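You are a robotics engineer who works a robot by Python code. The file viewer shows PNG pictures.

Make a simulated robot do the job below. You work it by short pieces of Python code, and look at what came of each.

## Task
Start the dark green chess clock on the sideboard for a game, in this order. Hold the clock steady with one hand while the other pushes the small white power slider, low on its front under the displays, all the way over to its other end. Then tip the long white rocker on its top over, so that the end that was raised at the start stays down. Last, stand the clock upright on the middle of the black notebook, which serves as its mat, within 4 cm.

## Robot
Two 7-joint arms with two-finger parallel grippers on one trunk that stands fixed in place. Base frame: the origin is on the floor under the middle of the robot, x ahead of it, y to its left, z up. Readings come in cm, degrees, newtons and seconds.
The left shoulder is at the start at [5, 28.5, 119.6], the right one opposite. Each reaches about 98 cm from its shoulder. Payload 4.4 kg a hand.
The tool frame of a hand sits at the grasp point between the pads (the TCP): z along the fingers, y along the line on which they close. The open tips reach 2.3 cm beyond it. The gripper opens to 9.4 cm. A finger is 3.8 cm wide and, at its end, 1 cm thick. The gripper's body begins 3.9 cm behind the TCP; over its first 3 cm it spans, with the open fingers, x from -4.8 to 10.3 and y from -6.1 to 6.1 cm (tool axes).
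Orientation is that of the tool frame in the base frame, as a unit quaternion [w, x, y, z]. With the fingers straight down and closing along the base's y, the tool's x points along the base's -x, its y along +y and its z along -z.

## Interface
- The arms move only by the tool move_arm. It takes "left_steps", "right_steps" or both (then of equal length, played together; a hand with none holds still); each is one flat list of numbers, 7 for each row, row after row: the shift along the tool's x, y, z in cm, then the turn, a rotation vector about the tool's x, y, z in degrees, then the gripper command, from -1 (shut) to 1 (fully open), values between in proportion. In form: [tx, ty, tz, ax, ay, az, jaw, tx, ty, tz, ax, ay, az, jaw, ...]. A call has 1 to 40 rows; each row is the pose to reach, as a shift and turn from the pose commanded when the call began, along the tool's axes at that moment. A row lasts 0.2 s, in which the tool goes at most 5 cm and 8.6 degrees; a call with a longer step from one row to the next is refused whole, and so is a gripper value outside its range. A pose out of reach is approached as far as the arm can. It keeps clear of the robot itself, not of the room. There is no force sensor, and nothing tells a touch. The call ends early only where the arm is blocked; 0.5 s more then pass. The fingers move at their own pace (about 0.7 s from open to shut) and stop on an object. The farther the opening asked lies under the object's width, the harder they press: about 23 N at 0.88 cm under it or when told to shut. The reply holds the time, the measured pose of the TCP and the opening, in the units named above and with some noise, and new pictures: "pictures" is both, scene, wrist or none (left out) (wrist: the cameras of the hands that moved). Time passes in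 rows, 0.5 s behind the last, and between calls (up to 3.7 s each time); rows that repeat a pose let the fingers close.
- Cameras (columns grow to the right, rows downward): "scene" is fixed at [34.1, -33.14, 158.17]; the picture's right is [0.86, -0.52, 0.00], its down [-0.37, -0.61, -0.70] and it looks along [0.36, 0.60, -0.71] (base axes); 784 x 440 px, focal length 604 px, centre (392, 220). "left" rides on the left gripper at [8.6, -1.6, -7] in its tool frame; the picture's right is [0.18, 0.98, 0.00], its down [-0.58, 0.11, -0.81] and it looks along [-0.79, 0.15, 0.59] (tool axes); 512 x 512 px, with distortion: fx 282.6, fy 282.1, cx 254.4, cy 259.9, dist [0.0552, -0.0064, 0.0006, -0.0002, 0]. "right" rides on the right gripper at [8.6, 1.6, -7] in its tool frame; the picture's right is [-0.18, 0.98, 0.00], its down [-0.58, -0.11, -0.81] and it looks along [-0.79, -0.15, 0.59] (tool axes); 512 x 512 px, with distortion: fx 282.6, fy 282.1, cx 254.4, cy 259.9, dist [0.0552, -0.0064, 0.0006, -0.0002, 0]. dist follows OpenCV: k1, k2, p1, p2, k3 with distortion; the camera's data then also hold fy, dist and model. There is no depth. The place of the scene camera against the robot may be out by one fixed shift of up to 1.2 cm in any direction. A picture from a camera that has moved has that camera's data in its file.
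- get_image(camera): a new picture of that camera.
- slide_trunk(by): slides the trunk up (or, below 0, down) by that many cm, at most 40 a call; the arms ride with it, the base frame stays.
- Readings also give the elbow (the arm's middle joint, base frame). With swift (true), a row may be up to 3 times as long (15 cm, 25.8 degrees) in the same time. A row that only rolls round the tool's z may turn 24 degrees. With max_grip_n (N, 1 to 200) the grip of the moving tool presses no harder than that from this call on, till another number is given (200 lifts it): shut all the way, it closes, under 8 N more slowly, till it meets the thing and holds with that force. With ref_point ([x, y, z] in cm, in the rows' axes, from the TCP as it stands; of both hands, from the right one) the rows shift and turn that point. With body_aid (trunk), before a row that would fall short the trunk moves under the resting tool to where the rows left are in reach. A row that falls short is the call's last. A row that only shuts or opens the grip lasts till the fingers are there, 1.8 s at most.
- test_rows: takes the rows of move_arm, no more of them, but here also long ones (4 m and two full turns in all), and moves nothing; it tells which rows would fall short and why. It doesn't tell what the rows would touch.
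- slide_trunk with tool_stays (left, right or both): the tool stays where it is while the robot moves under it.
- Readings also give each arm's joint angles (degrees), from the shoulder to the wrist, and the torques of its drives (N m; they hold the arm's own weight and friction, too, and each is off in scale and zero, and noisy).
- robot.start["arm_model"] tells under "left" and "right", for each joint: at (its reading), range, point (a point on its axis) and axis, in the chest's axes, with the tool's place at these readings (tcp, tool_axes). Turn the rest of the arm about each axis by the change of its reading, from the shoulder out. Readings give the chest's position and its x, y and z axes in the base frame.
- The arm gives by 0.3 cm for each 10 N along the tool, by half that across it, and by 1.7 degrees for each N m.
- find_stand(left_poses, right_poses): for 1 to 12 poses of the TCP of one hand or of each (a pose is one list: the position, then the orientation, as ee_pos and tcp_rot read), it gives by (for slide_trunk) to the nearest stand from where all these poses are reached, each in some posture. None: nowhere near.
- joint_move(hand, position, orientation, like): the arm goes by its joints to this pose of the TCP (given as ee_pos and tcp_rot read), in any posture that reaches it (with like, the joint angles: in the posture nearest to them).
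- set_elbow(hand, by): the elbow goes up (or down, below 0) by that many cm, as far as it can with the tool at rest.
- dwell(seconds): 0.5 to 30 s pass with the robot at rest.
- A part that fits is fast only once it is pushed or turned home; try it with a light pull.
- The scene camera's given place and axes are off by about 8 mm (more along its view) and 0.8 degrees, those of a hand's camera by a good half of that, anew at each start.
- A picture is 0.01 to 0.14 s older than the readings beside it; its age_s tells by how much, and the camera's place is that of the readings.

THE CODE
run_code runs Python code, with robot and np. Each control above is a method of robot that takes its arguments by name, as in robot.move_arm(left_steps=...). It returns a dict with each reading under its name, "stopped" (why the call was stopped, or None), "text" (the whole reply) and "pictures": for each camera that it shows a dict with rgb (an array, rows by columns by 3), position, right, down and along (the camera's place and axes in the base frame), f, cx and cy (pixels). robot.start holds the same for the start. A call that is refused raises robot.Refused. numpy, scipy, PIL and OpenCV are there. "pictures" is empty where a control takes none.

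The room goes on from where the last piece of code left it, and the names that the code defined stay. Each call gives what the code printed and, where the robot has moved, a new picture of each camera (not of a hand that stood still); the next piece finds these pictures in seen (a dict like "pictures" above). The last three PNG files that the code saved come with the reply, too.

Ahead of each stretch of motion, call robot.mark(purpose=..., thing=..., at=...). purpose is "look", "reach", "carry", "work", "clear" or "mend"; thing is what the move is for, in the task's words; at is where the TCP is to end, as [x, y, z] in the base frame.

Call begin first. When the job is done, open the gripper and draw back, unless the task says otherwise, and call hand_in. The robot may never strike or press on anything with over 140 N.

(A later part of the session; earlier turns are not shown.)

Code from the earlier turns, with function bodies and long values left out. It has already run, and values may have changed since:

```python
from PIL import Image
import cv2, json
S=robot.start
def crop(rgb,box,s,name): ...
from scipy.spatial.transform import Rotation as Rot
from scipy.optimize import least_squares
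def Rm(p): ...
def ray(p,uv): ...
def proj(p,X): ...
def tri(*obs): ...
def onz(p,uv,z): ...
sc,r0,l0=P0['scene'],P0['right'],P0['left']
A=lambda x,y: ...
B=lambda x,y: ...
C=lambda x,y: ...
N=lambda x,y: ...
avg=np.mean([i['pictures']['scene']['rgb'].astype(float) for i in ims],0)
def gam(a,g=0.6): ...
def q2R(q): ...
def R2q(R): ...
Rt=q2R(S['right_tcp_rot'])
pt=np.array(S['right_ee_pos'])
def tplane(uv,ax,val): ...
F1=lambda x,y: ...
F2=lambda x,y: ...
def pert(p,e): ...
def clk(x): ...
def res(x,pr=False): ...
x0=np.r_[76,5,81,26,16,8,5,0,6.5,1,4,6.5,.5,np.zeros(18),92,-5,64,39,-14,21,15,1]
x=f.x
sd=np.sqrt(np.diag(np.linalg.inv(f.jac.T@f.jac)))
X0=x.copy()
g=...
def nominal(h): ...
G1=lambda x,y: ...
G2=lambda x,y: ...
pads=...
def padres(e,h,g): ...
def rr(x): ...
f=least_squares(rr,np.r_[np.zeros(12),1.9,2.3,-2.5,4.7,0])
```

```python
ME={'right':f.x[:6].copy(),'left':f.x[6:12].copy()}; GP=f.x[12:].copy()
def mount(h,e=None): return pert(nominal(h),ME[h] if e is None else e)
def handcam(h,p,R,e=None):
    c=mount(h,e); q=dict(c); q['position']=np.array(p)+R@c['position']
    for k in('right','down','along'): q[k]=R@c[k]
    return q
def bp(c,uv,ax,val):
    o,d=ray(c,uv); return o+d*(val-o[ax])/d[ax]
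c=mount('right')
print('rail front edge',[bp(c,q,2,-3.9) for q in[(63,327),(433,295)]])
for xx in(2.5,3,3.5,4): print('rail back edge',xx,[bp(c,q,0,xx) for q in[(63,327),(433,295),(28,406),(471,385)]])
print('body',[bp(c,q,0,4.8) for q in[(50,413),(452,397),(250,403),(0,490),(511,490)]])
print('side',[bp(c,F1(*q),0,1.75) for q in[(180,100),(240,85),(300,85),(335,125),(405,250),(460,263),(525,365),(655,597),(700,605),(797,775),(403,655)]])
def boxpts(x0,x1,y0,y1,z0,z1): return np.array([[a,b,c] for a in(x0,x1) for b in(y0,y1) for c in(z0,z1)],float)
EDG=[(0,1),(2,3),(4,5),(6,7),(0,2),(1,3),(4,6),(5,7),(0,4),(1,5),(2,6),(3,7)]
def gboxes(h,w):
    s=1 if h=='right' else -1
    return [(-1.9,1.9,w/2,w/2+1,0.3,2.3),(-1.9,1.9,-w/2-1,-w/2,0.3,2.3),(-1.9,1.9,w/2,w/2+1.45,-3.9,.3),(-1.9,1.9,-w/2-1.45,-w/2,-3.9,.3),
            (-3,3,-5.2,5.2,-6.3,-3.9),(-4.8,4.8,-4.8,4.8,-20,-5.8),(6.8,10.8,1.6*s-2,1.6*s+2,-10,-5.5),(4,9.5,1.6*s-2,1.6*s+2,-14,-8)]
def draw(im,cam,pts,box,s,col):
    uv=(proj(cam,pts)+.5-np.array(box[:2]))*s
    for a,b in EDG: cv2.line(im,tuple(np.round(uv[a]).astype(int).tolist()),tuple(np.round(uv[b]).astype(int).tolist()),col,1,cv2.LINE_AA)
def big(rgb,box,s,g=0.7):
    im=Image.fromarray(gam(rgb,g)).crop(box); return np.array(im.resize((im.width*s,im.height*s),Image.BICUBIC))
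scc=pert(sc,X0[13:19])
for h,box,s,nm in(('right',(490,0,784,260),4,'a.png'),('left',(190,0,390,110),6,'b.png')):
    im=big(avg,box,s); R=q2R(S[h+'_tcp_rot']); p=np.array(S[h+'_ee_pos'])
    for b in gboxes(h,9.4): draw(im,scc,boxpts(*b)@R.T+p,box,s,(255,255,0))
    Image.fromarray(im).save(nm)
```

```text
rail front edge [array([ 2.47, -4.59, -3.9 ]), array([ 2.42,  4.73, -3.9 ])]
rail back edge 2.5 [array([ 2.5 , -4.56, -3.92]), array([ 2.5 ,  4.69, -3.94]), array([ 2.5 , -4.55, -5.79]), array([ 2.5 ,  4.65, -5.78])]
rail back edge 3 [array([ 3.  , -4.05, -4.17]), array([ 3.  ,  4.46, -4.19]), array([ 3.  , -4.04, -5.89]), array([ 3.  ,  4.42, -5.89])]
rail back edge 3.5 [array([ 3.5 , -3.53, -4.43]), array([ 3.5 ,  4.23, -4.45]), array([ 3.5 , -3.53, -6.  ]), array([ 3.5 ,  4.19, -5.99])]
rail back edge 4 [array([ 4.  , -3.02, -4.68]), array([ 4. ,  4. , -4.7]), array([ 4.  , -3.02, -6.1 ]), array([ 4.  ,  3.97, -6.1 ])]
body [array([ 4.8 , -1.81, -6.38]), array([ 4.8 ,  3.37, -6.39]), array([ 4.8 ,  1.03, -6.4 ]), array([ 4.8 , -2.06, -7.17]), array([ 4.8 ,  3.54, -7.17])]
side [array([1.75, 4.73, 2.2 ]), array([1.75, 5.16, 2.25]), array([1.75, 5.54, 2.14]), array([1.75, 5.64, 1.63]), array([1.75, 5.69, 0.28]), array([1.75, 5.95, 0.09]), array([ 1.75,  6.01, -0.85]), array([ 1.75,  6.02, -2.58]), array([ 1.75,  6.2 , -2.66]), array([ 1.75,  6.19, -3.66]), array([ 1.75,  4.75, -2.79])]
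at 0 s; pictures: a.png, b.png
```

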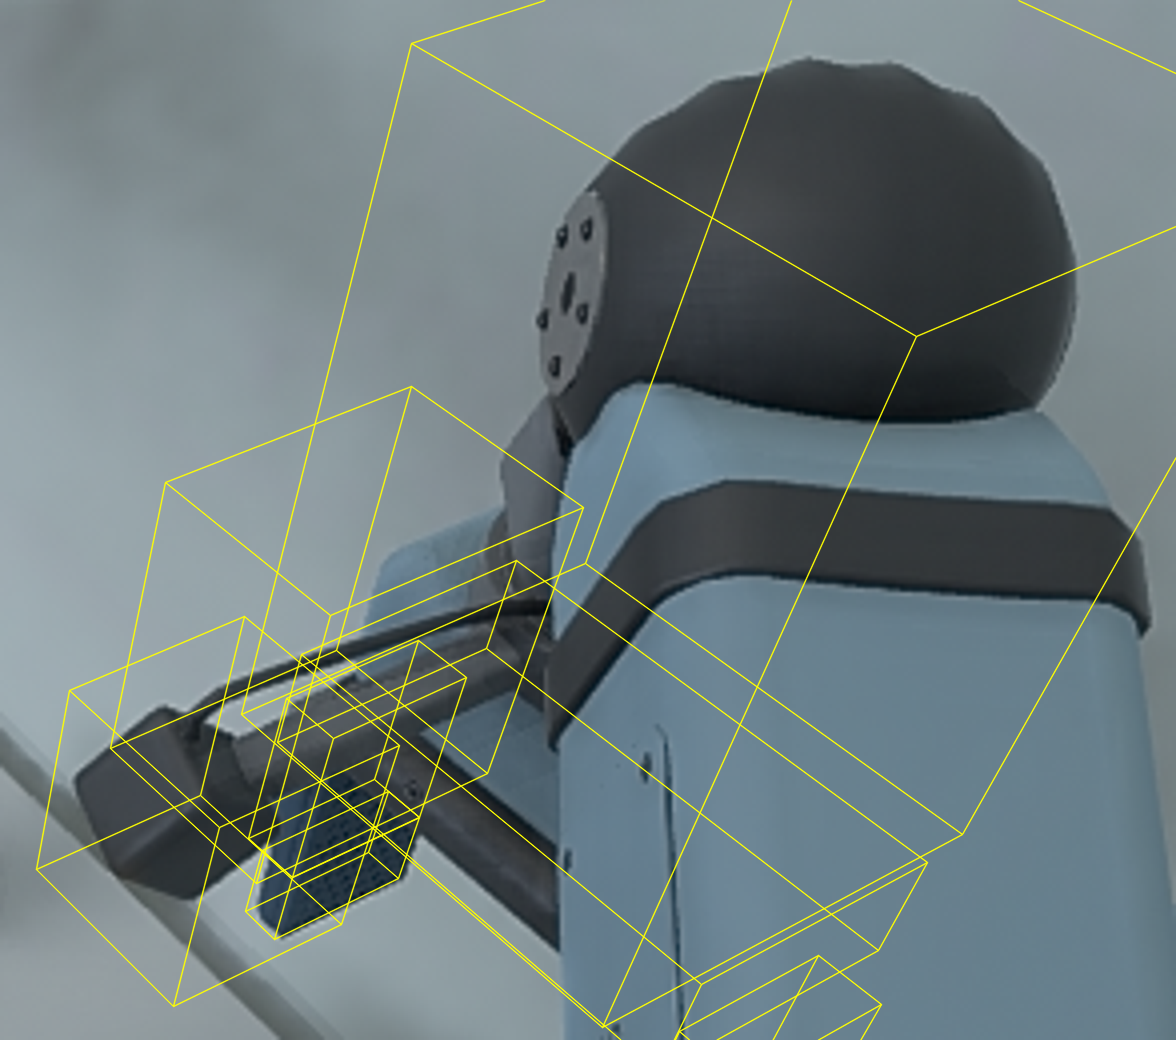

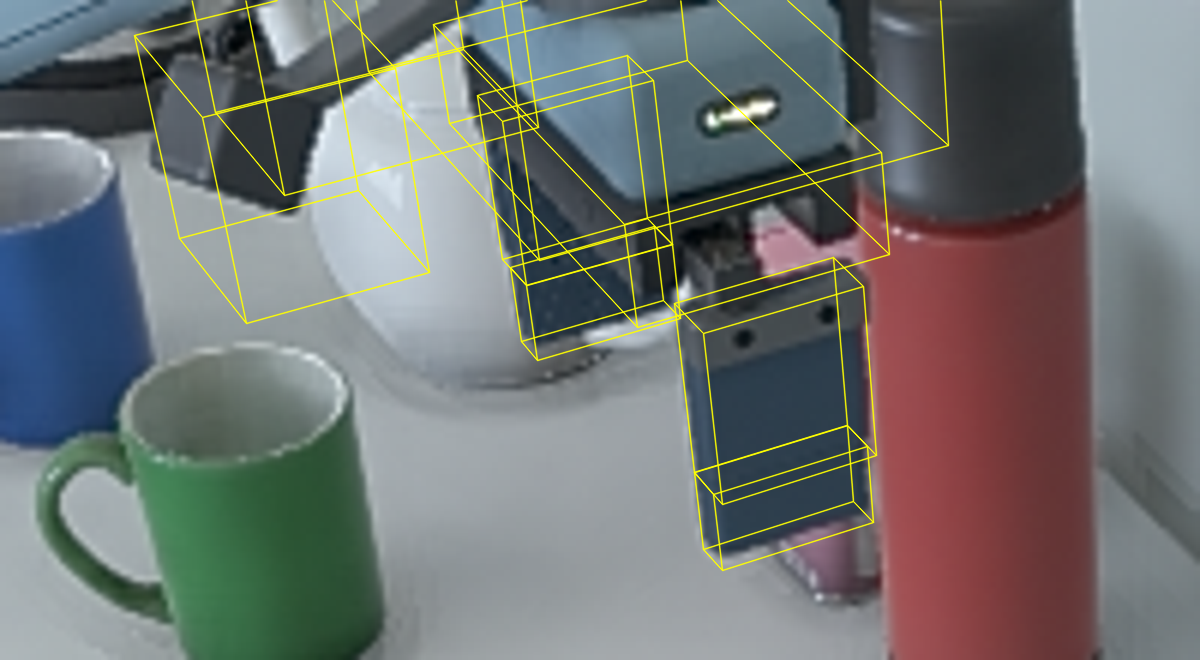

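```python
def frame(x):
    a=np.radians(x[3]); return np.array(x[:3]),np.array([np.sin(a),-np.cos(a),0]),np.array([np.cos(a),np.sin(a),0])
O,U,V=frame(X0); Z=np.array([0,0,1.]); CB=np.c_[U,V,Z]
def cplane(cam,uv,ax,val):
    o,d=ray(cam,uv); o=CB.T@(o-O); d=CB.T@d; return o+d*(val-o[ax])/d[ax]
K=lambda x,y:(430+x/14-.5,290+y/14-.5)
D=X0[5]
for n,q in dict(rootTL=(312,478),rootTR=(385,515),OFF=(385,465),ON=(550,560),dispTL=(205,205),dispBL=(193,332),dispBR=(712,605),dispTR=(735,482)).items(): print(n,cplane(scc,K(*q),1,-D/2))
for z in(1,1.3,1.6): print(z,[cplane(scc,K(*q),2,z) for q in[(268,535),(345,570),(268,580)]])
print('reset',[cplane(scc,A(*q),2,5.6) for q in[(640,490),(736,535),(697,590),(602,540)]])
AM=S['arm_model']
def fk(h,q,chest=(0,0,119.57),allp=False):
    m=AM[h]; R=np.eye(3); t=np.zeros(3); pts=[]
    for i in range(7):
        p=np.array(m['point'][i]); pts.append(R@p+t+chest)
        Ri=Rot.from_rotvec(np.array(m['axis'][i])/np.linalg.norm(m['axis'][i])*np.radians(q[i]-m['at'][i])).as_matrix()
        t=R@(p-Ri@p)+t; R=R@Ri
    P=R@np.array(m['tcp'])+t+chest; RR=R@np.array(m['tool_axes']).T
    return (P,RR,np.array(pts)) if allp else (P,RR)
def ik(h,p,R,q0,chest=(0,0,119.57),w=0.01):
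    rg=np.array(AM[h]['range']); q0=np.clip(q0,rg[:,0]+.01,rg[:,1]-.01)
    def r(q):
        P,RR=fk(h,q,chest); return np.r_[P-p,30*Rot.from_matrix(RR@R.T).as_rotvec(),w*(q-q0)]
    f=least_squares(r,q0,bounds=(rg[:,0],rg[:,1])); return f.x,np.linalg.norm(f.fun[:6])
def ori(z,xh):
    z=z/np.linalg.norm(z); x=xh-z*(xh@z); x/=np.linalg.norm(x); return np.c_[x,np.cross(z,x),z]
W=lambda u,v,z:O+u*U+v*V+z*Z
cs=lambda a:np.cos(np.radians(a)); sn=lambda a:np.sin(np.radians(a))
RL=ori(-Z,-U)
qL,e=ik('left',W(0,0,4.9),RL,np.array(AM['left']['at'])); print('L',qL,e,fk('left',qL,allp=True)[2][[3,5]])
for sx in(1,-1):
    Rr=ori(V*cs(45)-Z*sn(45),sx*U); q0=np.array(AM['right']['at']); q0[6]=90*sx
    q,e=ik('right',W(-6.5,-D/2-.8,.8)-2.3*Rr[:,2],Rr,q0); print('R',sx,q,e,fk('right',q,allp=True)[2][[3,5]])
    for psi in (30,60,90):
        dv=V*cs(psi)-U*sn(psi); Rr=ori(dv*cs(40)-Z*sn(40),sx*np.cross(dv,Z))
        q2,e=ik('right',W(6,1.7,7)-2.3*Rr[:,2],Rr,q); print('  rocker',psi,q2,e)
```

```text
rootTL [-5.4  -4.35  0.42]
rootTR [-4.49 -4.35  0.44]
OFF [-4.57 -4.35  1.32]
ON [-2.54 -4.35  1.16]
dispTL [-7.02 -4.35  4.21]
dispBL [-7.01 -4.35  1.91]
dispBR [-0.66 -4.35  1.83]
dispTR [-0.66 -4.35  4.1 ]
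1 [array([-5.28, -5.63,  1.  ]), array([-4.37, -5.57,  1.  ]), array([-5.  , -6.13,  1.  ])]
1.3 [array([-5.2 , -5.82,  1.3 ]), array([-4.29, -5.76,  1.3 ]), array([-4.92, -6.32,  1.3 ])]
1.6 [array([-5.11, -6.01,  1.6 ]), array([-4.21, -5.95,  1.6 ]), array([-4.83, -6.51,  1.6 ])]
reset [array([ 2.44, -1.61,  5.6 ]), array([ 4.57, -1.55,  5.6 ]), array([ 4.47, -3.22,  5.6 ]), array([ 2.32, -3.17,  5.6 ])]
L [ 69.55   2.98 -74.64  44.86  65.72 -85.11 -23.59] 0.048611087645327025 [[ 44.58  28.76 105.37]
 [ 76.17   4.51 101.17]]
R 1 [  51.18    8.69  -72.01   79.48 -160.21   57.64  136.11] 0.03397719685118179 [[ 37.96 -32.96  93.85]
 [ 57.02   2.26  93.97]]
  rocker 30 [  55.3    11.05  -53.63   61.6  -113.78   48.17   64.38] 0.04783199199801913
  rocker 60 [  58.51    0.49  -34.88   39.65 -103.93   72.88   18.44] 0.07319433885172007
  rocker 90 [  72.95   -9.14  -26.12    6.51 -109.38   90.69  -17.3 ] 3.1498213812329254
R -1 [  51.16    8.71  -72.     79.49 -160.22   57.63  -43.89] 0.033987703024750036 [[ 37.95 -32.97  93.84]
 [ 57.01   2.25  93.96]]
  rocker 30 [  55.29   11.06  -53.63   61.61 -113.78   48.16 -115.63] 0.0478541457328288
  rocker 60 [  58.51    0.49  -34.87   39.63 -103.93   72.88 -161.58] 0.07326174877313808
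  rocker 90 [  64.15    2.4   -48.24   38.34  -90.32   86.57 -172.  ] 7.431213594005726
at 0 s; pictures: none, as the robot has not moved
```

```python
ims=[robot.get_image(camera='scene')['pictures']['scene']['rgb'].astype(float) for i in range(12)]
avg=(avg*8+np.sum(ims,0))/20
box=(438,314,474,344); s=28
a=np.clip((avg[box[1]:box[3],box[0]:box[2]]-25)/(175-25),0,1)*255
im=cv2.resize(a,None,fx=s,fy=s,interpolation=cv2.INTER_LANCZOS4).clip(0,255).astype(np.uint8)
Image.fromarray(im).save('a.png')
im2=im.copy()
draw(im2,scc,boxpts(-5.2,-4.4,-D/2-1.2,-D/2,0.3,0.9)@CB.T+O,box,s,(255,255,0))
draw(im2,scc,boxpts(-X0[4]/2,X0[4]/2,-D/2,D/2,0,X0[6])@CB.T+O,box,s,(255,0,0))
Image.fromarray(im2).save('b.png')
```

```text
at 0 s; pictures: a.png, b.png
```

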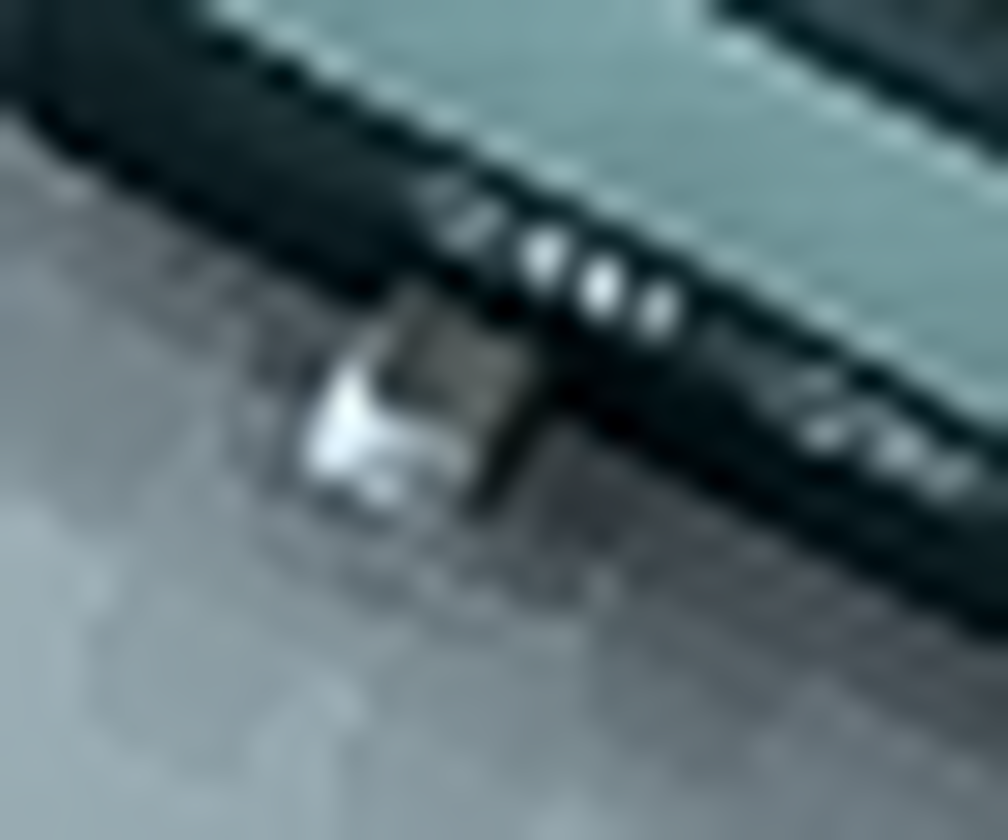

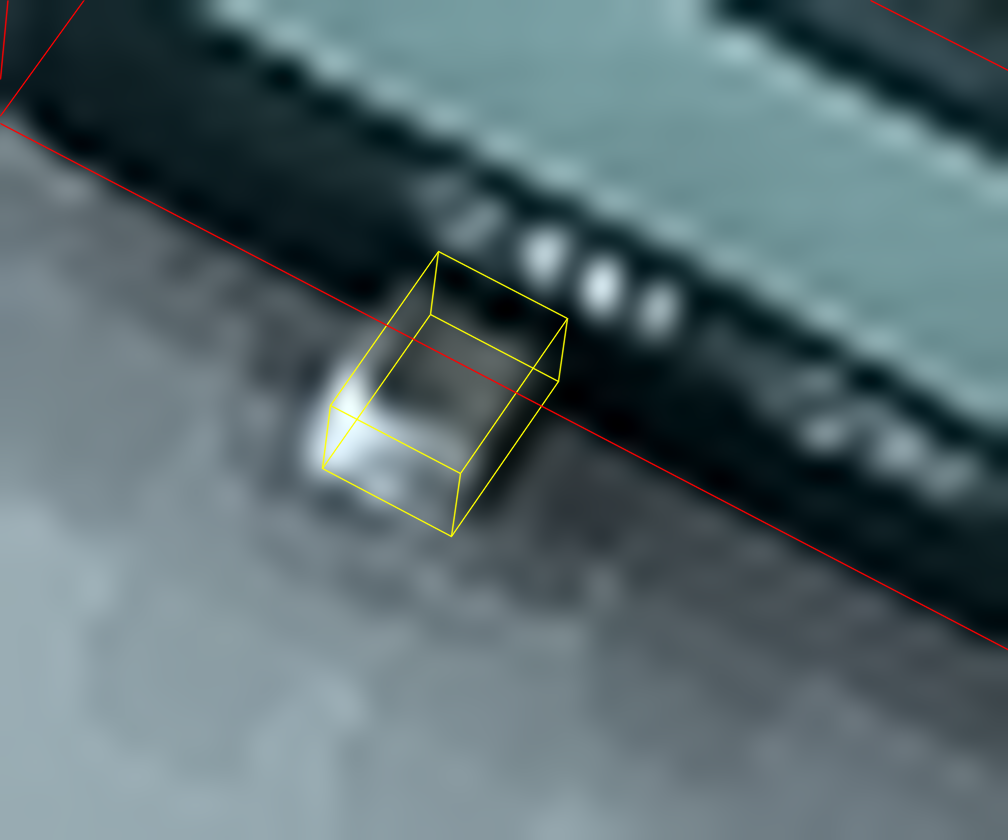

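```python
from scipy.spatial.transform import Slerp
from scipy.interpolate import CubicSpline
from scipy.spatial import cKDTree
CMD={'left':[np.array([62.36,37.05,113.65]),ori(-Z,np.array([-1,-0.0015,0.])),1.0],'right':[np.array([68.9,-13.89,119.82]),ori(-Z,np.array([-1,0.0015,0.])),1.0]}
def ease(n):
    t=np.arange(1,n+1)/n; return t*t*(3-2*t)*0.75+0.25*t
def path(h,pts,R1,n,j1=None,rspan=(0,1),jspan=(0,1),start=None):
    p0,R0,j0=start or CMD[h]; j1=j0 if j1 is None else j1
    P=np.array([p0]+list(pts)); d=np.r_[0,np.cumsum(np.linalg.norm(np.diff(P,axis=0),axis=1)+1e-6)]; d/=d[-1]
    sp=CubicSpline(d,P,bc_type='natural'); sl=Slerp([0,1],Rot.from_matrix([R0,R1])); out=[]
    for s in ease(n):
        a=np.clip((s-rspan[0])/(rspan[1]-rspan[0]),0,1); b=np.clip((s-jspan[0])/(jspan[1]-jspan[0]),0,1)
        out.append([sp(s),sl(a).as_matrix(),j0+(j1-j0)*b])
    return out
def rows(h,tr):
    p0,R0,_=CMD[h]; o=[]
    for p,R,j in tr: o+=list(R0.T@(p-p0))+list(np.degrees(Rot.from_matrix(R0.T@R).as_rotvec()))+[float(np.clip(j,-1,1))]
    return [round(float(v),4) for v in o]
def steps(h,tr):
    t=[CMD[h]]+tr
    return max(np.linalg.norm(a[0]-b[0]) for a,b in zip(t,t[1:])),max(np.degrees(Rot.from_matrix(a[1].T@b[1]).magnitude()) for a,b in zip(t,t[1:]))
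LOG=[]
def go(L=None,R=None,**kw):
    a={}
    if L: a['left_steps']=rows('left',L)
    if R: a['right_steps']=rows('right',R)
    r=robot.move_arm(**a,**kw); LOG.append(r); print(r['text'])
    for h,t in(('left',L),('right',R)):
        if t and not r['stopped']: CMD[h]=[np.array(t[-1][0]),t[-1][1],t[-1][2]]
        if h+'_ee_pos' in r: print(h,'err',np.array(r[h+'_ee_pos'])-CMD[h][0],np.degrees(Rot.from_matrix(q2R(r[h+'_tcp_rot'])@CMD[h][1].T).as_rotvec()))
    return r
def surf(b,st=1.0):
    g=[np.linspace(b[2*i],b[2*i+1],max(2,int((b[2*i+1]-b[2*i])/st)+1)) for i in range(3)]
    P=np.array(np.meshgrid(*g)).reshape(3,-1).T
    return P[np.any([(np.abs(P[:,i]-b[2*i])<1e-6)|(np.abs(P[:,i]-b[2*i+1])<1e-6) for i in range(3)],0)]
def gb(h,w):
    s=1 if h=='right' else -1
    return gboxes(h,w)[:4]+[(-2.7,2.7,-4.8,4.8,-5.8,-3.9),(-4.8,3,-4.8,4.8,-10,-5.5),(-4,4,-4,4,-14,-10),(7,10.5,1.6*s-1.7,1.6*s+1.7,-9.5,-5.5),(3,9,1.6*s-1.5,1.6*s+1.5,-12.5,-8)]
def cloud(h,p,R,w): return np.vstack([surf(b) for b in gb(h,w)])@R.T+p
def armpts(h,q):
    P=fk(h,q,allp=True)[2]; return np.vstack([np.linspace(P[3],P[5],20),np.linspace(P[1],P[3],15)])
def clear(pl,RL_,wl,ql,pr,RR_,wr,qr):
    a,b=cloud('left',pl,RL_,wl),cloud('right',pr,RR_,wr); fa,fb=armpts('left',ql),armpts('right',qr)
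    ta,tb=cKDTree(a),cKDTree(b)
    return np.array([tb.query(a)[0].min(),tb.query(fa)[0].min()-6,ta.query(fb)[0].min()-6,cKDTree(fa).query(fb)[0].min()-12,a[:,2].min()-O[2],b[:,2].min()-O[2]])
def check(L,R,ql,qr,every=2):
    for i,(l,r) in enumerate(zip(L,R)):
        ql,e1=ik('left',l[0],l[1],ql); qr,e2=ik('right',r[0],r[1],qr)
        if i%every==0 or i==len(L)-1: print(i,clear(l[0],l[1],(l[2]+1)*4.7,ql,r[0],r[1],(r[2]+1)*4.7,qr),np.round(ql),np.round(qr),round(e1+e2,1))
    return ql,qr
TH=42
RR=ori(V*cs(TH)-Z*sn(TH),-U)
pL=W(0,0,11); pR=W(-5,-D/2-11.5,10)
L1=path('left',[W(-14,-1,23),pL],RL,17,rspan=(0,.95))
R1=path('right',[W(5,-15,24),pR],RR,17,j1=-1,jspan=(.1,.7))
print(steps('left',L1),steps('right',R1),pL,pR)
ql,qr=check(L1,R1,np.array(AM['left']['at']),np.array(AM['right']['at']))
print('grasp'); check([[W(0,0,4.2),RL,1]],[R1[-1]],ql,qr)
print('push'); check([[W(0,0,10.2),RL,.85]]*2,[[W(u_,-D/2-.85,5.9)-2.3*RR[:,2],RR,-1] for u_ in(-8,-5)],ql,qr,1)
print(robot.test_rows(left_steps=rows('left',L1),right_steps=rows('right',R1))['text'])
```

```text
(np.float64(3.3943664020133744), np.float64(5.429984328692755)) (np.float64(2.8228300344953112), np.float64(6.317682480157216)) [76.22  4.49 91.05] [59.79  1.96 90.05]
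0 [37.53 38.34 40.7  38.76 30.94 36.65] [  75.   48.  -54.   94.   81. -115.   39.] [  90.   22.  -67.   76.  -96.  111. -125.] 0.0
2 [32.9  34.29 36.68 35.05 29.57 33.58] [  75.   44.  -56.   93.   79. -114.   36.] [  87.   23.  -66.   80.  -97.  106. -118.] 0.0
4 [27.22 29.31 30.82 29.65 27.46 29.25] [  74.   39.  -58.   91.   78. -112.   31.] [  82.   24.  -65.   86. -101.   99. -108.] 0.0
6 [20.65 22.83 24.23 23.52 24.7  24.41] [  74.   33.  -61.   87.   75. -109.   23.] [  76.   26.  -65.   92. -108.   90.  -96.] 0.0
8 [13.8  17.03 18.44 18.04 21.28 19.78] [  74.   26.  -65.   82.   73. -105.   13.] [  69.   26.  -66.   98. -118.   82.  -82.] 0.0
10 [ 9.11 13.36 15.28 14.79 17.35 15.84] [  74.   20.  -68.   73.   70. -101.    2.] [  63.   25.  -67.  102. -131.   75.  -68.] 0.0
12 [ 7.11 11.59 14.95 13.97 13.49 12.06] [ 73.  14. -71.  64.  69. -96.  -9.] [  56.   23.  -68.  103. -144.   72.  -55.] 0.0
14 [ 7.1  10.02 15.83 13.12 10.41  9.24] [ 73.   8. -72.  55.  68. -92. -19.] [  51.   20.  -68.  104. -156.   70.  -46.] 0.0
16 [ 7.57  9.01 16.75 12.33  8.7   7.72] [ 73.   5. -73.  49.  67. -90. -22.] [  49.   19.  -69.  103. -162.   69.  -41.] 0.0
grasp
0 [ 7.5   5.17 18.06 10.74  1.9   7.72] [ 69.   3. -75.  44.  65. -85. -24.] [  49.   19.  -69.  103. -162.   69.  -41.] 0.0
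push
0 [2.45 4.6  9.02 4.35 7.9  5.16] [ 73.   4. -73.  49.  67. -90. -22.] [  52.    8.  -69.   84. -162.   62.  -43.] 0.0
1 [1.02 5.29 8.14 5.39 7.9  5.16] [ 73.   4. -73.  49.  67. -90. -22.] [  52.   11.  -69.   85. -160.   60.  -45.] 0.0
every row is in reach
at 0 s; pictures: scene
```

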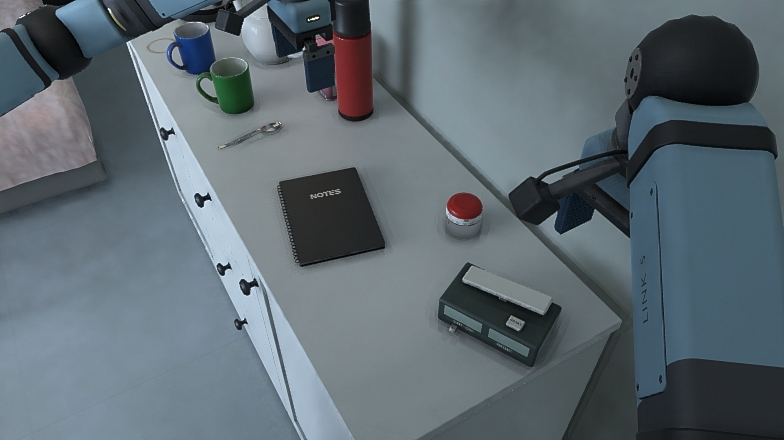

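```python
def hdir(az): return np.array([cs(az),sn(az),0.])
def rori(az,th): return ori(hdir(az)*cs(th)-Z*sn(th),hdir(az+90))
RR=rori(X0[3]+5,40)
pL=W(0.6,0,11); pR=W(-5,-D/2-10.5,10)
L1=path('left',[W(-14,-1,23),pL],RL,16,rspan=(0,.95))
R1=path('right',[W(5,-15,24),pR],RR,16,j1=-1,jspan=(.1,.7))
print(steps('left',L1),steps('right',R1))
robot.mark(purpose='reach',thing='dark green chess clock',at=[float(v) for v in pL])
r1=go(L1,R1,pictures='both')
```

```text
(np.float64(3.642865934563618), np.float64(5.750199438234944)) (np.float64(2.988224251901825), np.float64(6.469947578196243))
clock: 3.7
left_ee_pos: [76.3, 3.9, 90.96]
left_tcp_rot: [-0.001, 0.527, 0.85, -0.002]
left_grip_width: 9.38
left_joint angles: [76.3, 4.4, -81.1, 48.0, 74.9, -86.7, -20.7]
left_joint torques: [40.03, 1.12, 9.88, 2.65, 0.25, -0.35, -0.11]
left_elbow: [45.93, 29.97, 110.24]
right_ee_pos: [60.7, 2.3, 90.17]
right_tcp_rot: [0.206, 0.445, 0.79, 0.368]
right_grip_width: 0.0
right_joint angles: [56.5, 21.9, -77.7, 102.0, -158.4, 60.6, -36.9]
right_joint torques: [24.26, -0.01, 9.26, 3.74, -0.79, -0.57, 0.15]
right_elbow: [38.47, -42.26, 98.35]
left joints allow a turn about the tool's z of: [150.0, -200.0]
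right joints allow a turn about the tool's z of: [230.0, -210.0]
trunk travel left (down, up): [-27.5, 28.8]
chest position: [-0.05, 0.09, 119.68]
chest axes: [[1.0, -0.0001, -0.0001], [0.0001, 1.0, 0.0001], [0.0001, -0.0001, 1.0]]
left err [-0.18 -0.05 -0.09] [-0.13  0.22  0.15]
right err [ 0.01 -0.11  0.12] [0.04 0.16 0.02]
at 4 s; pictures: scene, right, left
```

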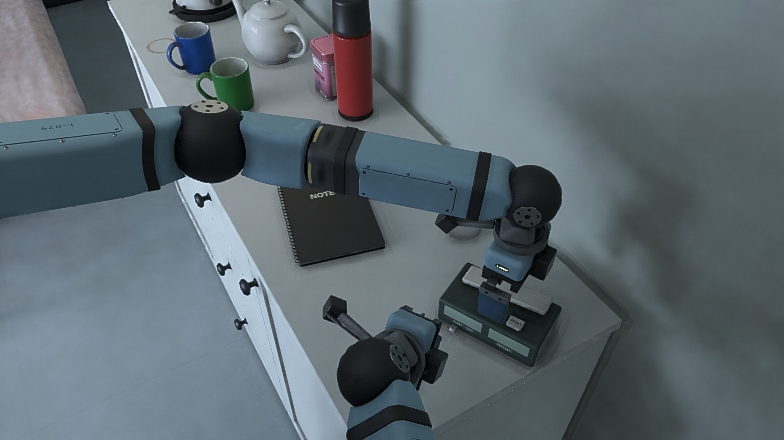

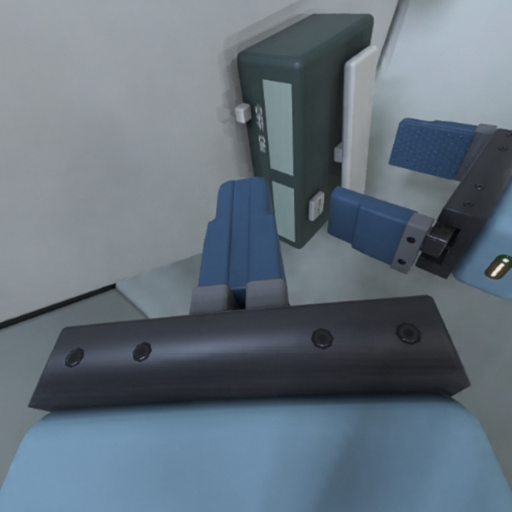

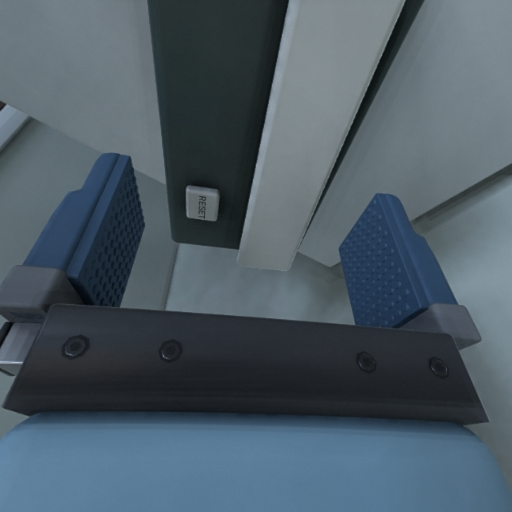

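```python
def avgimg(h,n=5):
    g=[robot.get_image(camera=h)['pictures'][h] for i in range(n)]
    p=dict(g[0]); p['rgb']=np.mean([a['rgb'].astype(float) for a in g],0); return p
s1,rr1,ll1=avgimg('scene'),avgimg('right'),avgimg('left')
for p,h in((rr1,'right'),(ll1,'left')):
    R=CMD[h][1]; print(h,R.T@(p['position']-CMD[h][0]),R.T@(p['position']-np.array(r1[h+'_ee_pos'])))
    print(fk(h,r1[h+'_joint angles'],r1['chest position'])[0],CMD[h][0])
Image.fromarray(big(rr1['rgb'],(220,0,400,260),5)).save('a.png')
Image.fromarray(big(ll1['rgb'],(130,0,440,290),4)).save('b.png')
Image.fromarray(big(s1['rgb'],(310,190,590,400),5)).save('c.png')
```

```text
right [ 8.49  1.83 -7.23] [ 8.58  1.77 -7.12]
[60.67  2.34 90.02] [60.69  2.41 90.05]
left [ 8.75 -1.64 -6.94] [ 8.71 -1.46 -7.03]
[76.28  4.02 90.91] [76.48  3.95 91.05]
at 4 s; pictures: a.png, b.png, c.png
```

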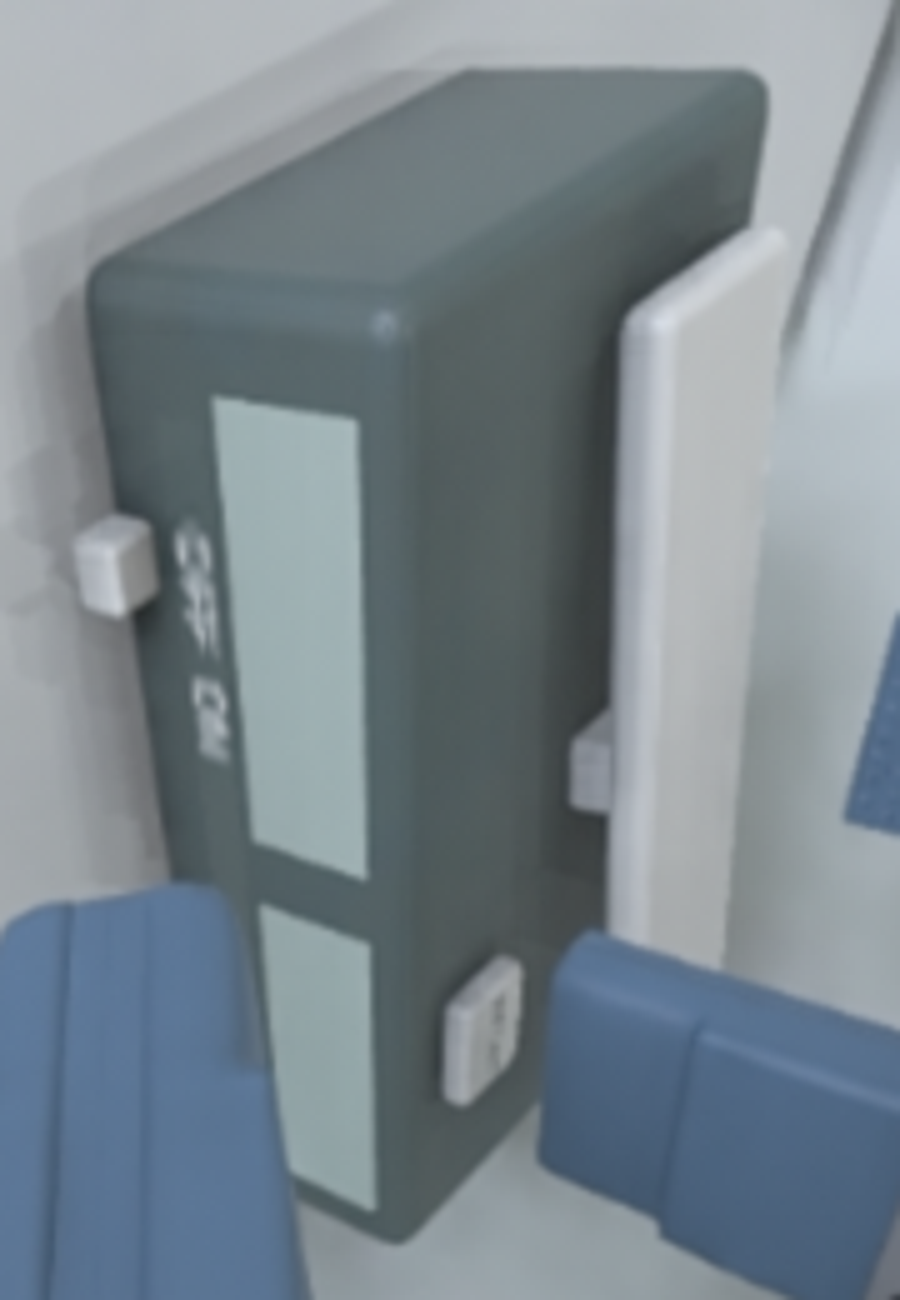

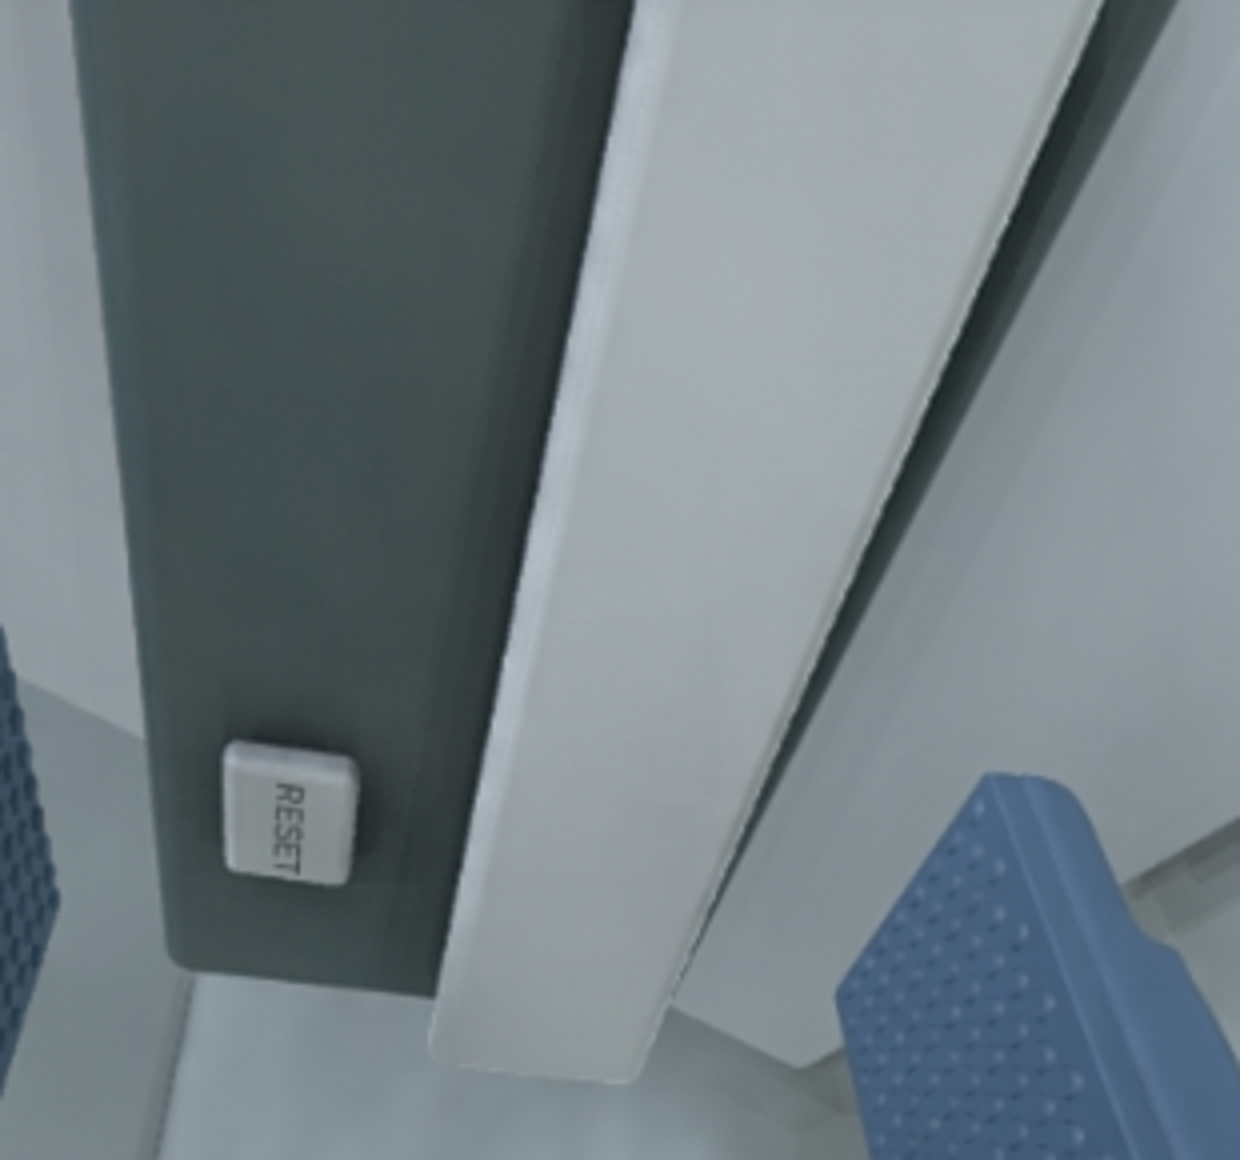

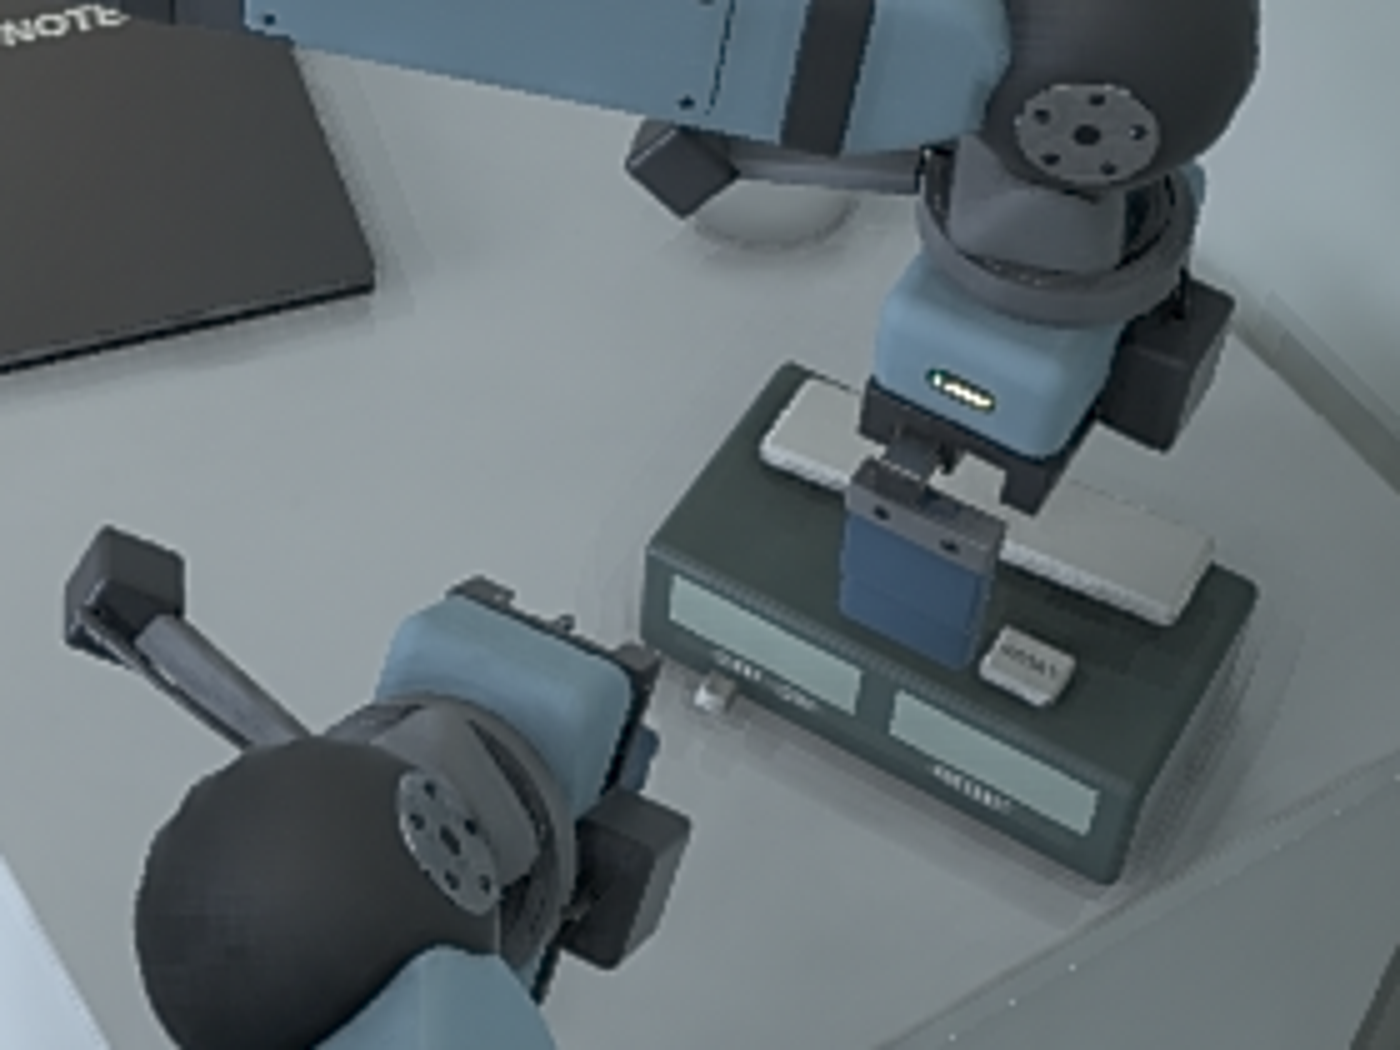

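```python
from scipy.ndimage import map_coordinates, gaussian_filter
from scipy.optimize import minimize_scalar
R1c=lambda x,y:(220+x/5-.5,y/5-.5); L1c=lambda x,y:(130+x/4-.5,y/4-.5); S1c=lambda x,y:(310+x/5-.5,190+y/5-.5)
def edgepts(img,a,b,n,rad=2.0):
    g=gaussian_filter(gam(img,0.8).astype(float).mean(2),0.6); a=np.array(a);b=np.array(b); t=(b-a)/np.linalg.norm(b-a); nn=np.array([-t[1],t[0]]); out=[]
    ss=np.arange(-rad,rad+.01,.05)
    for k in np.linspace(0,1,n):
        c=a+(b-a)*k; pr=0
        for dt in(-1.5,-.5,.5,1.5):
            for sg in(1,-1):
                P=c+dt*t+np.outer(ss+sg*.5,nn); pr=pr+sg*map_coordinates(g,[P[:,1],P[:,0]],order=3,mode='nearest')
        out.append(c+nn*ss[np.argmax(np.abs(pr))])
    return out
SIL={'r1':[],'l1':[],'s':[],'r0':[],'l0':[]}
for a,b,n in[((150,235),(430,88),3),((510,70),(710,70),2),((765,130),(757,200),2),((92,350),(110,480),2),((140,680),(166,850),2),((315,1208),(365,1233),1),((440,1205),(520,1120),2)]: SIL['r1']+=edgepts(rr1['rgb'],R1c(*a),R1c(*b),n)
for a,b,n in[((73,30),(165,920),6),((230,975),(400,992),2),((1160,30),(800,715),5)]: SIL['l1']+=edgepts(ll1['rgb'],L1c(*a),L1c(*b),n)
for a,b,n in[((315,135),(155,358),3),((133,410),(126,490),1),((300,615),(750,845),3),((985,485),(860,720),3),((945,407),(975,422),1)]: SIL['s']+=edgepts(avg,A(*a),A(*b),n,1.5)
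for a,b,n in[((180,185),(400,20),2),((165,250),(285,530),3),((998,20),(998,85),1),((960,158),(800,250),2)]: SIL['r0']+=edgepts(r0['rgb'],B(*a),B(*b),n,1.5)
for a,b,n in[((15,95),(150,262),3),((158,305),(135,333),1),((100,353),(20,375),2)]: SIL['l0']+=edgepts(l0['rgb'],C(*a),C(*b),n,1.5)
def rayboxd(o,d,half):
    # smallest signed distance to a box along rays (vectorised golden search)
    t0=-(o*d).sum(1); lo=t0-15; hi=t0+15
    def sd(t):
        q=np.abs(o+d*t[:,None])-half; return np.linalg.norm(np.maximum(q,0),axis=1)+np.minimum(q.max(1),0)
    for i in range(45):
        m1=lo+(hi-lo)*.382; m2=lo+(hi-lo)*.618; c=sd(m1)<sd(m2); hi=np.where(c,m2,hi); lo=np.where(c,lo,m1)
    return sd(lo),lo
def rays(p,uvs):
    Kk=np.array([[p['f'],0,p['cx']],[0,p.get('fy',p['f']),p['cy']],[0,0,1]])
    n=cv2.undistortPoints(np.array([uvs],float),Kk,p.get('dist',np.zeros(5))).reshape(-1,2)
    d=np.c_[n,np.ones(len(n))]@Rm(p); return np.tile(p['position'],(len(n),1)),d/np.linalg.norm(d,axis=1)[:,None]
def meanpose(h,r,cmd):
    Pk,Rk=fk(h,r[h+'_joint angles'],r['chest position'])
    p=(np.array(r[h+'_ee_pos'])*2+cmd[0]*2+Pk)/5
    return p,Rot.from_matrix([q2R(r[h+'_tcp_rot']),cmd[1]]).mean().as_matrix()
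HP={'r0':(np.array([68.9,-13.89,119.82]),q2R(S['right_tcp_rot'])),'l0':(np.array([62.36,37.05,113.65]),q2R(S['left_tcp_rot'])),
    'r1':meanpose('right',r1,CMD['right']),'l1':meanpose('left',r1,CMD['left'])}
names=dict(pose=[76.2,4.5,80.05,26.25],dim=[15.9,8.7,4.9,.5],disp=[.66,7.0,1.85,4.15],es=np.zeros(6),er=ME['right'],el=ME['left'],gp=GP,tc=[93,-5.3],nb=X0[33:39],reset=[3.5,-2.4,5.5],**{k:np.zeros(6) for k in HP})
def pack(d): return np.concatenate([np.array(v,float) for v in d.values()])
def unpack(x,d):
    o={};i=0
    for k,v in d.items(): o[k]=x[i:i+len(v)]; i+=len(v)
    return o
def hp(k,e): return HP[k][0]+e[:3],Rot.from_rotvec(np.radians(e[3:])).as_matrix()@HP[k][1]
def cams(d):
    c={'s':pert(sc,d['es'])}
    for k in HP:
        h='right' if k[0]=='r' else 'left'; c[k]=handcam(h,*hp(k,d[k]),d['e'+k[0]])
    return c
def res2(x,pr=False):
    d=unpack(x,names); c=cams(d); Wc=clk(d['pose']); O_,U_,V_=frame(d['pose']); Bc=np.c_[U_,V_,Z]; L,D,H,r=d['dim']; out=[]
    for k,uv in SIL.items():
        o,dd=rays(c[k],uv); s,t=rayboxd((o-O_-Z*H/2)@Bc,dd@Bc,np.array([L,D,H])/2-r); e=(s-r)/t*c[k]['f']; out.append(e/.5)
        if pr: print(k,e)
    a,b,z0,z1=d['disp']; fv=-D/2-.03
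    ob=[('r1',R1c(*q),Wc(u,fv,z)) for q,u,z in[((212,396),-b,z0),((358,421),-b,z1),((367,881),-a,z1),((253,841),-a,z0),((260,903),a,z0),((371,942),a,z1),((377,1212),b,z1)]]
    ob+=[('s',A(*q),Wc(u,fv,z)) for q,u,z in[((167,480),-b,z0),((173,418),-b,z1),((437,553),-a,z1),((427,617),-a,z0),((475,642),a,z0),((485,579),a,z1),((768,724),b,z1),((753,787),b,z0)]]
    ob+=[('r0',B(200,202),Wc(b,fv,z0)),('r0',B(218,235),Wc(b,fv,z1)),('r0',B(492,17),Wc(a,fv,z1))]
    rs=Wc(*d['reset']); ob+=[('s',A(672,540),rs),('r0',B(398,232),rs),('l1',L1c(288,828),rs),('r1',R1c(495,1030),rs)]
    zt=d['pose'][2]; tc=np.r_[d['tc'],zt]; ob+=[('s',(621.5,321),tc),('r0',B(118,780),tc),('l1',L1c(803,1068),tc)]
    nx,ny,na,nl,nw,nh=d['nb']; Wn=clk([nx,ny,zt,na])
    ob+=[('s',N(97,160),Wn(-nl/2,-nw/2,nh)),('s',N(477,85),Wn(-nl/2,nw/2,nh)),('s',N(626,473),Wn(nl/2,nw/2,nh)),('s',N(200,568),Wn(nl/2,-nw/2,nh)),('s',N(204,586),Wn(nl/2,-nw/2,0)),('l0',C(918,382),Wn(-nl/2,nw/2,nh)),('l0',C(462,165),Wn(nl/2,nw/2,nh))]
    pl,Rl=hp('l1',d['l1']); hw,ztp,zb,yy,xo=d['gp']
    ob+=[('r1',R1c(843,820),pl+Rl@[-hw+xo,yy,ztp]),('r1',(400.5,120),pl+Rl@[hw+xo,yy,ztp])]
    e=np.array([proj(c[k],X)[0]-uv for k,uv,X in ob]); out.append(e.ravel()/.7)
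    if pr: print(e.T)
    out+=[padres(d['er'],'right',d['gp']),padres(d['el'],'left',d['gp']),d['er']/.3,d['el']/.3,d['es']/.55,[(hw-1.85)/.1,(ztp-2.3)/.1,(yy-4.72)/.05,xo/.15]]
    for k in HP: out+=[d[k][:3]/.08,d[k][3:]/.12]
    return np.concatenate(out)
f=least_squares(res2,pack(names),loss='soft_l1',diff_step=None,x_scale=1.0); res2(f.x,True)
d2=unpack(f.x,names); sd=unpack(np.sqrt(np.diag(np.linalg.inv(f.jac.T@f.jac))),names)
for k in d2: print(k,d2[k],sd[k])
```

```text
r1 [ 0.07  0.02 -0.    0.07  0.09 -0.01 -0.03  0.01 -0.18 -0.07 -0.17  0.66 -0.1  -0.19]
l1 [-0.04  0.01  0.11  0.06 -0.05 -0.12  0.1   0.16  0.28  0.15  0.13 -0.12 -3.95]
s [-0.03  0.03  0.11  0.3   0.07  0.01  0.09 -0.02 -2.03 -0.78  0.16]
r0 [ 0.09 -1.67 -0.09 -0.15  0.02 -0.03  0.24 -0.87]
l0 [-0.08 -0.07 -0.07  0.11  0.02 -0.02]
[[ 0.02  0.06  0.28  0.12 -0.14 -0.22 -0.02 -0.07  0.11  0.03 -0.29 -0.24  0.21 -0.11 -0.65  0.23 -0.16 -0.03 -0.75  0.03  0.35 -0.   -0.8   0.5
  -1.57 -0.17 -0.42  0.3   0.14 -0.11 -0.01 -0.13  0.73 -0.49]
 [-0.09 -0.37  0.05  0.04 -0.27  0.2  -0.02  0.09  0.07  0.17 -0.21 -0.18  0.08  0.03 -0.37 -0.27 -0.03  0.06  0.1  -0.11  0.    0.61 -1.45  1.02
   1.75 -0.07  0.51  0.03 -0.18 -0.34  0.2  -0.08 -0.67  1.7 ]]
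pose [76.1   4.52 80.15 26.26] [0.09 0.09 0.15 0.17]
dim [15.97  8.99  5.33  0.66] [0.08 0.08 0.16 0.19]
disp [0.57 6.81 2.46 4.7 ] [0.03 0.04 0.12 0.11]
es [ 0.47 -0.07 -0.39 -0.62 -0.14  0.52] [0.48 0.36 0.46 0.24 0.31 0.21]
er [ 0.31  0.2  -0.11 -0.29 -0.03 -0.09] [0.12 0.04 0.11 0.11 0.15 0.13]
el [ 0.1   0.11  0.32 -0.06 -0.62  0.36] [0.11 0.04 0.11 0.1  0.18 0.14]
gp [ 1.82  2.27 -2.84  4.75  0.03] [0.02 0.08 0.09 0.04 0.1 ]
tc [93.24 -4.9 ] [0.24 0.17]
nb [ 64.51  38.29 -13.77  20.9   14.72   0.88] [0.16 0.13 0.29 0.14 0.13 0.18]
reset [ 3.44 -2.4   5.81] [0.05 0.04 0.11]
r0 [-0.02 -0.    0.02  0.01 -0.    0.03] [0.07 0.07 0.08 0.11 0.11 0.12]
l0 [-0.02 -0.   -0.01  0.02  0.03 -0.04] [0.08 0.08 0.08 0.11 0.12 0.12]
r1 [ 0.01 -0.04  0.04 -0.02 -0.04 -0.03] [0.07 0.07 0.07 0.11 0.12 0.12]
l1 [ 0.01  0.05 -0.03 -0.03 -0.04 -0.03] [0.07 0.08 0.07 0.12 0.13 0.11]
at 4 s; pictures: none, as the robot has not moved
```

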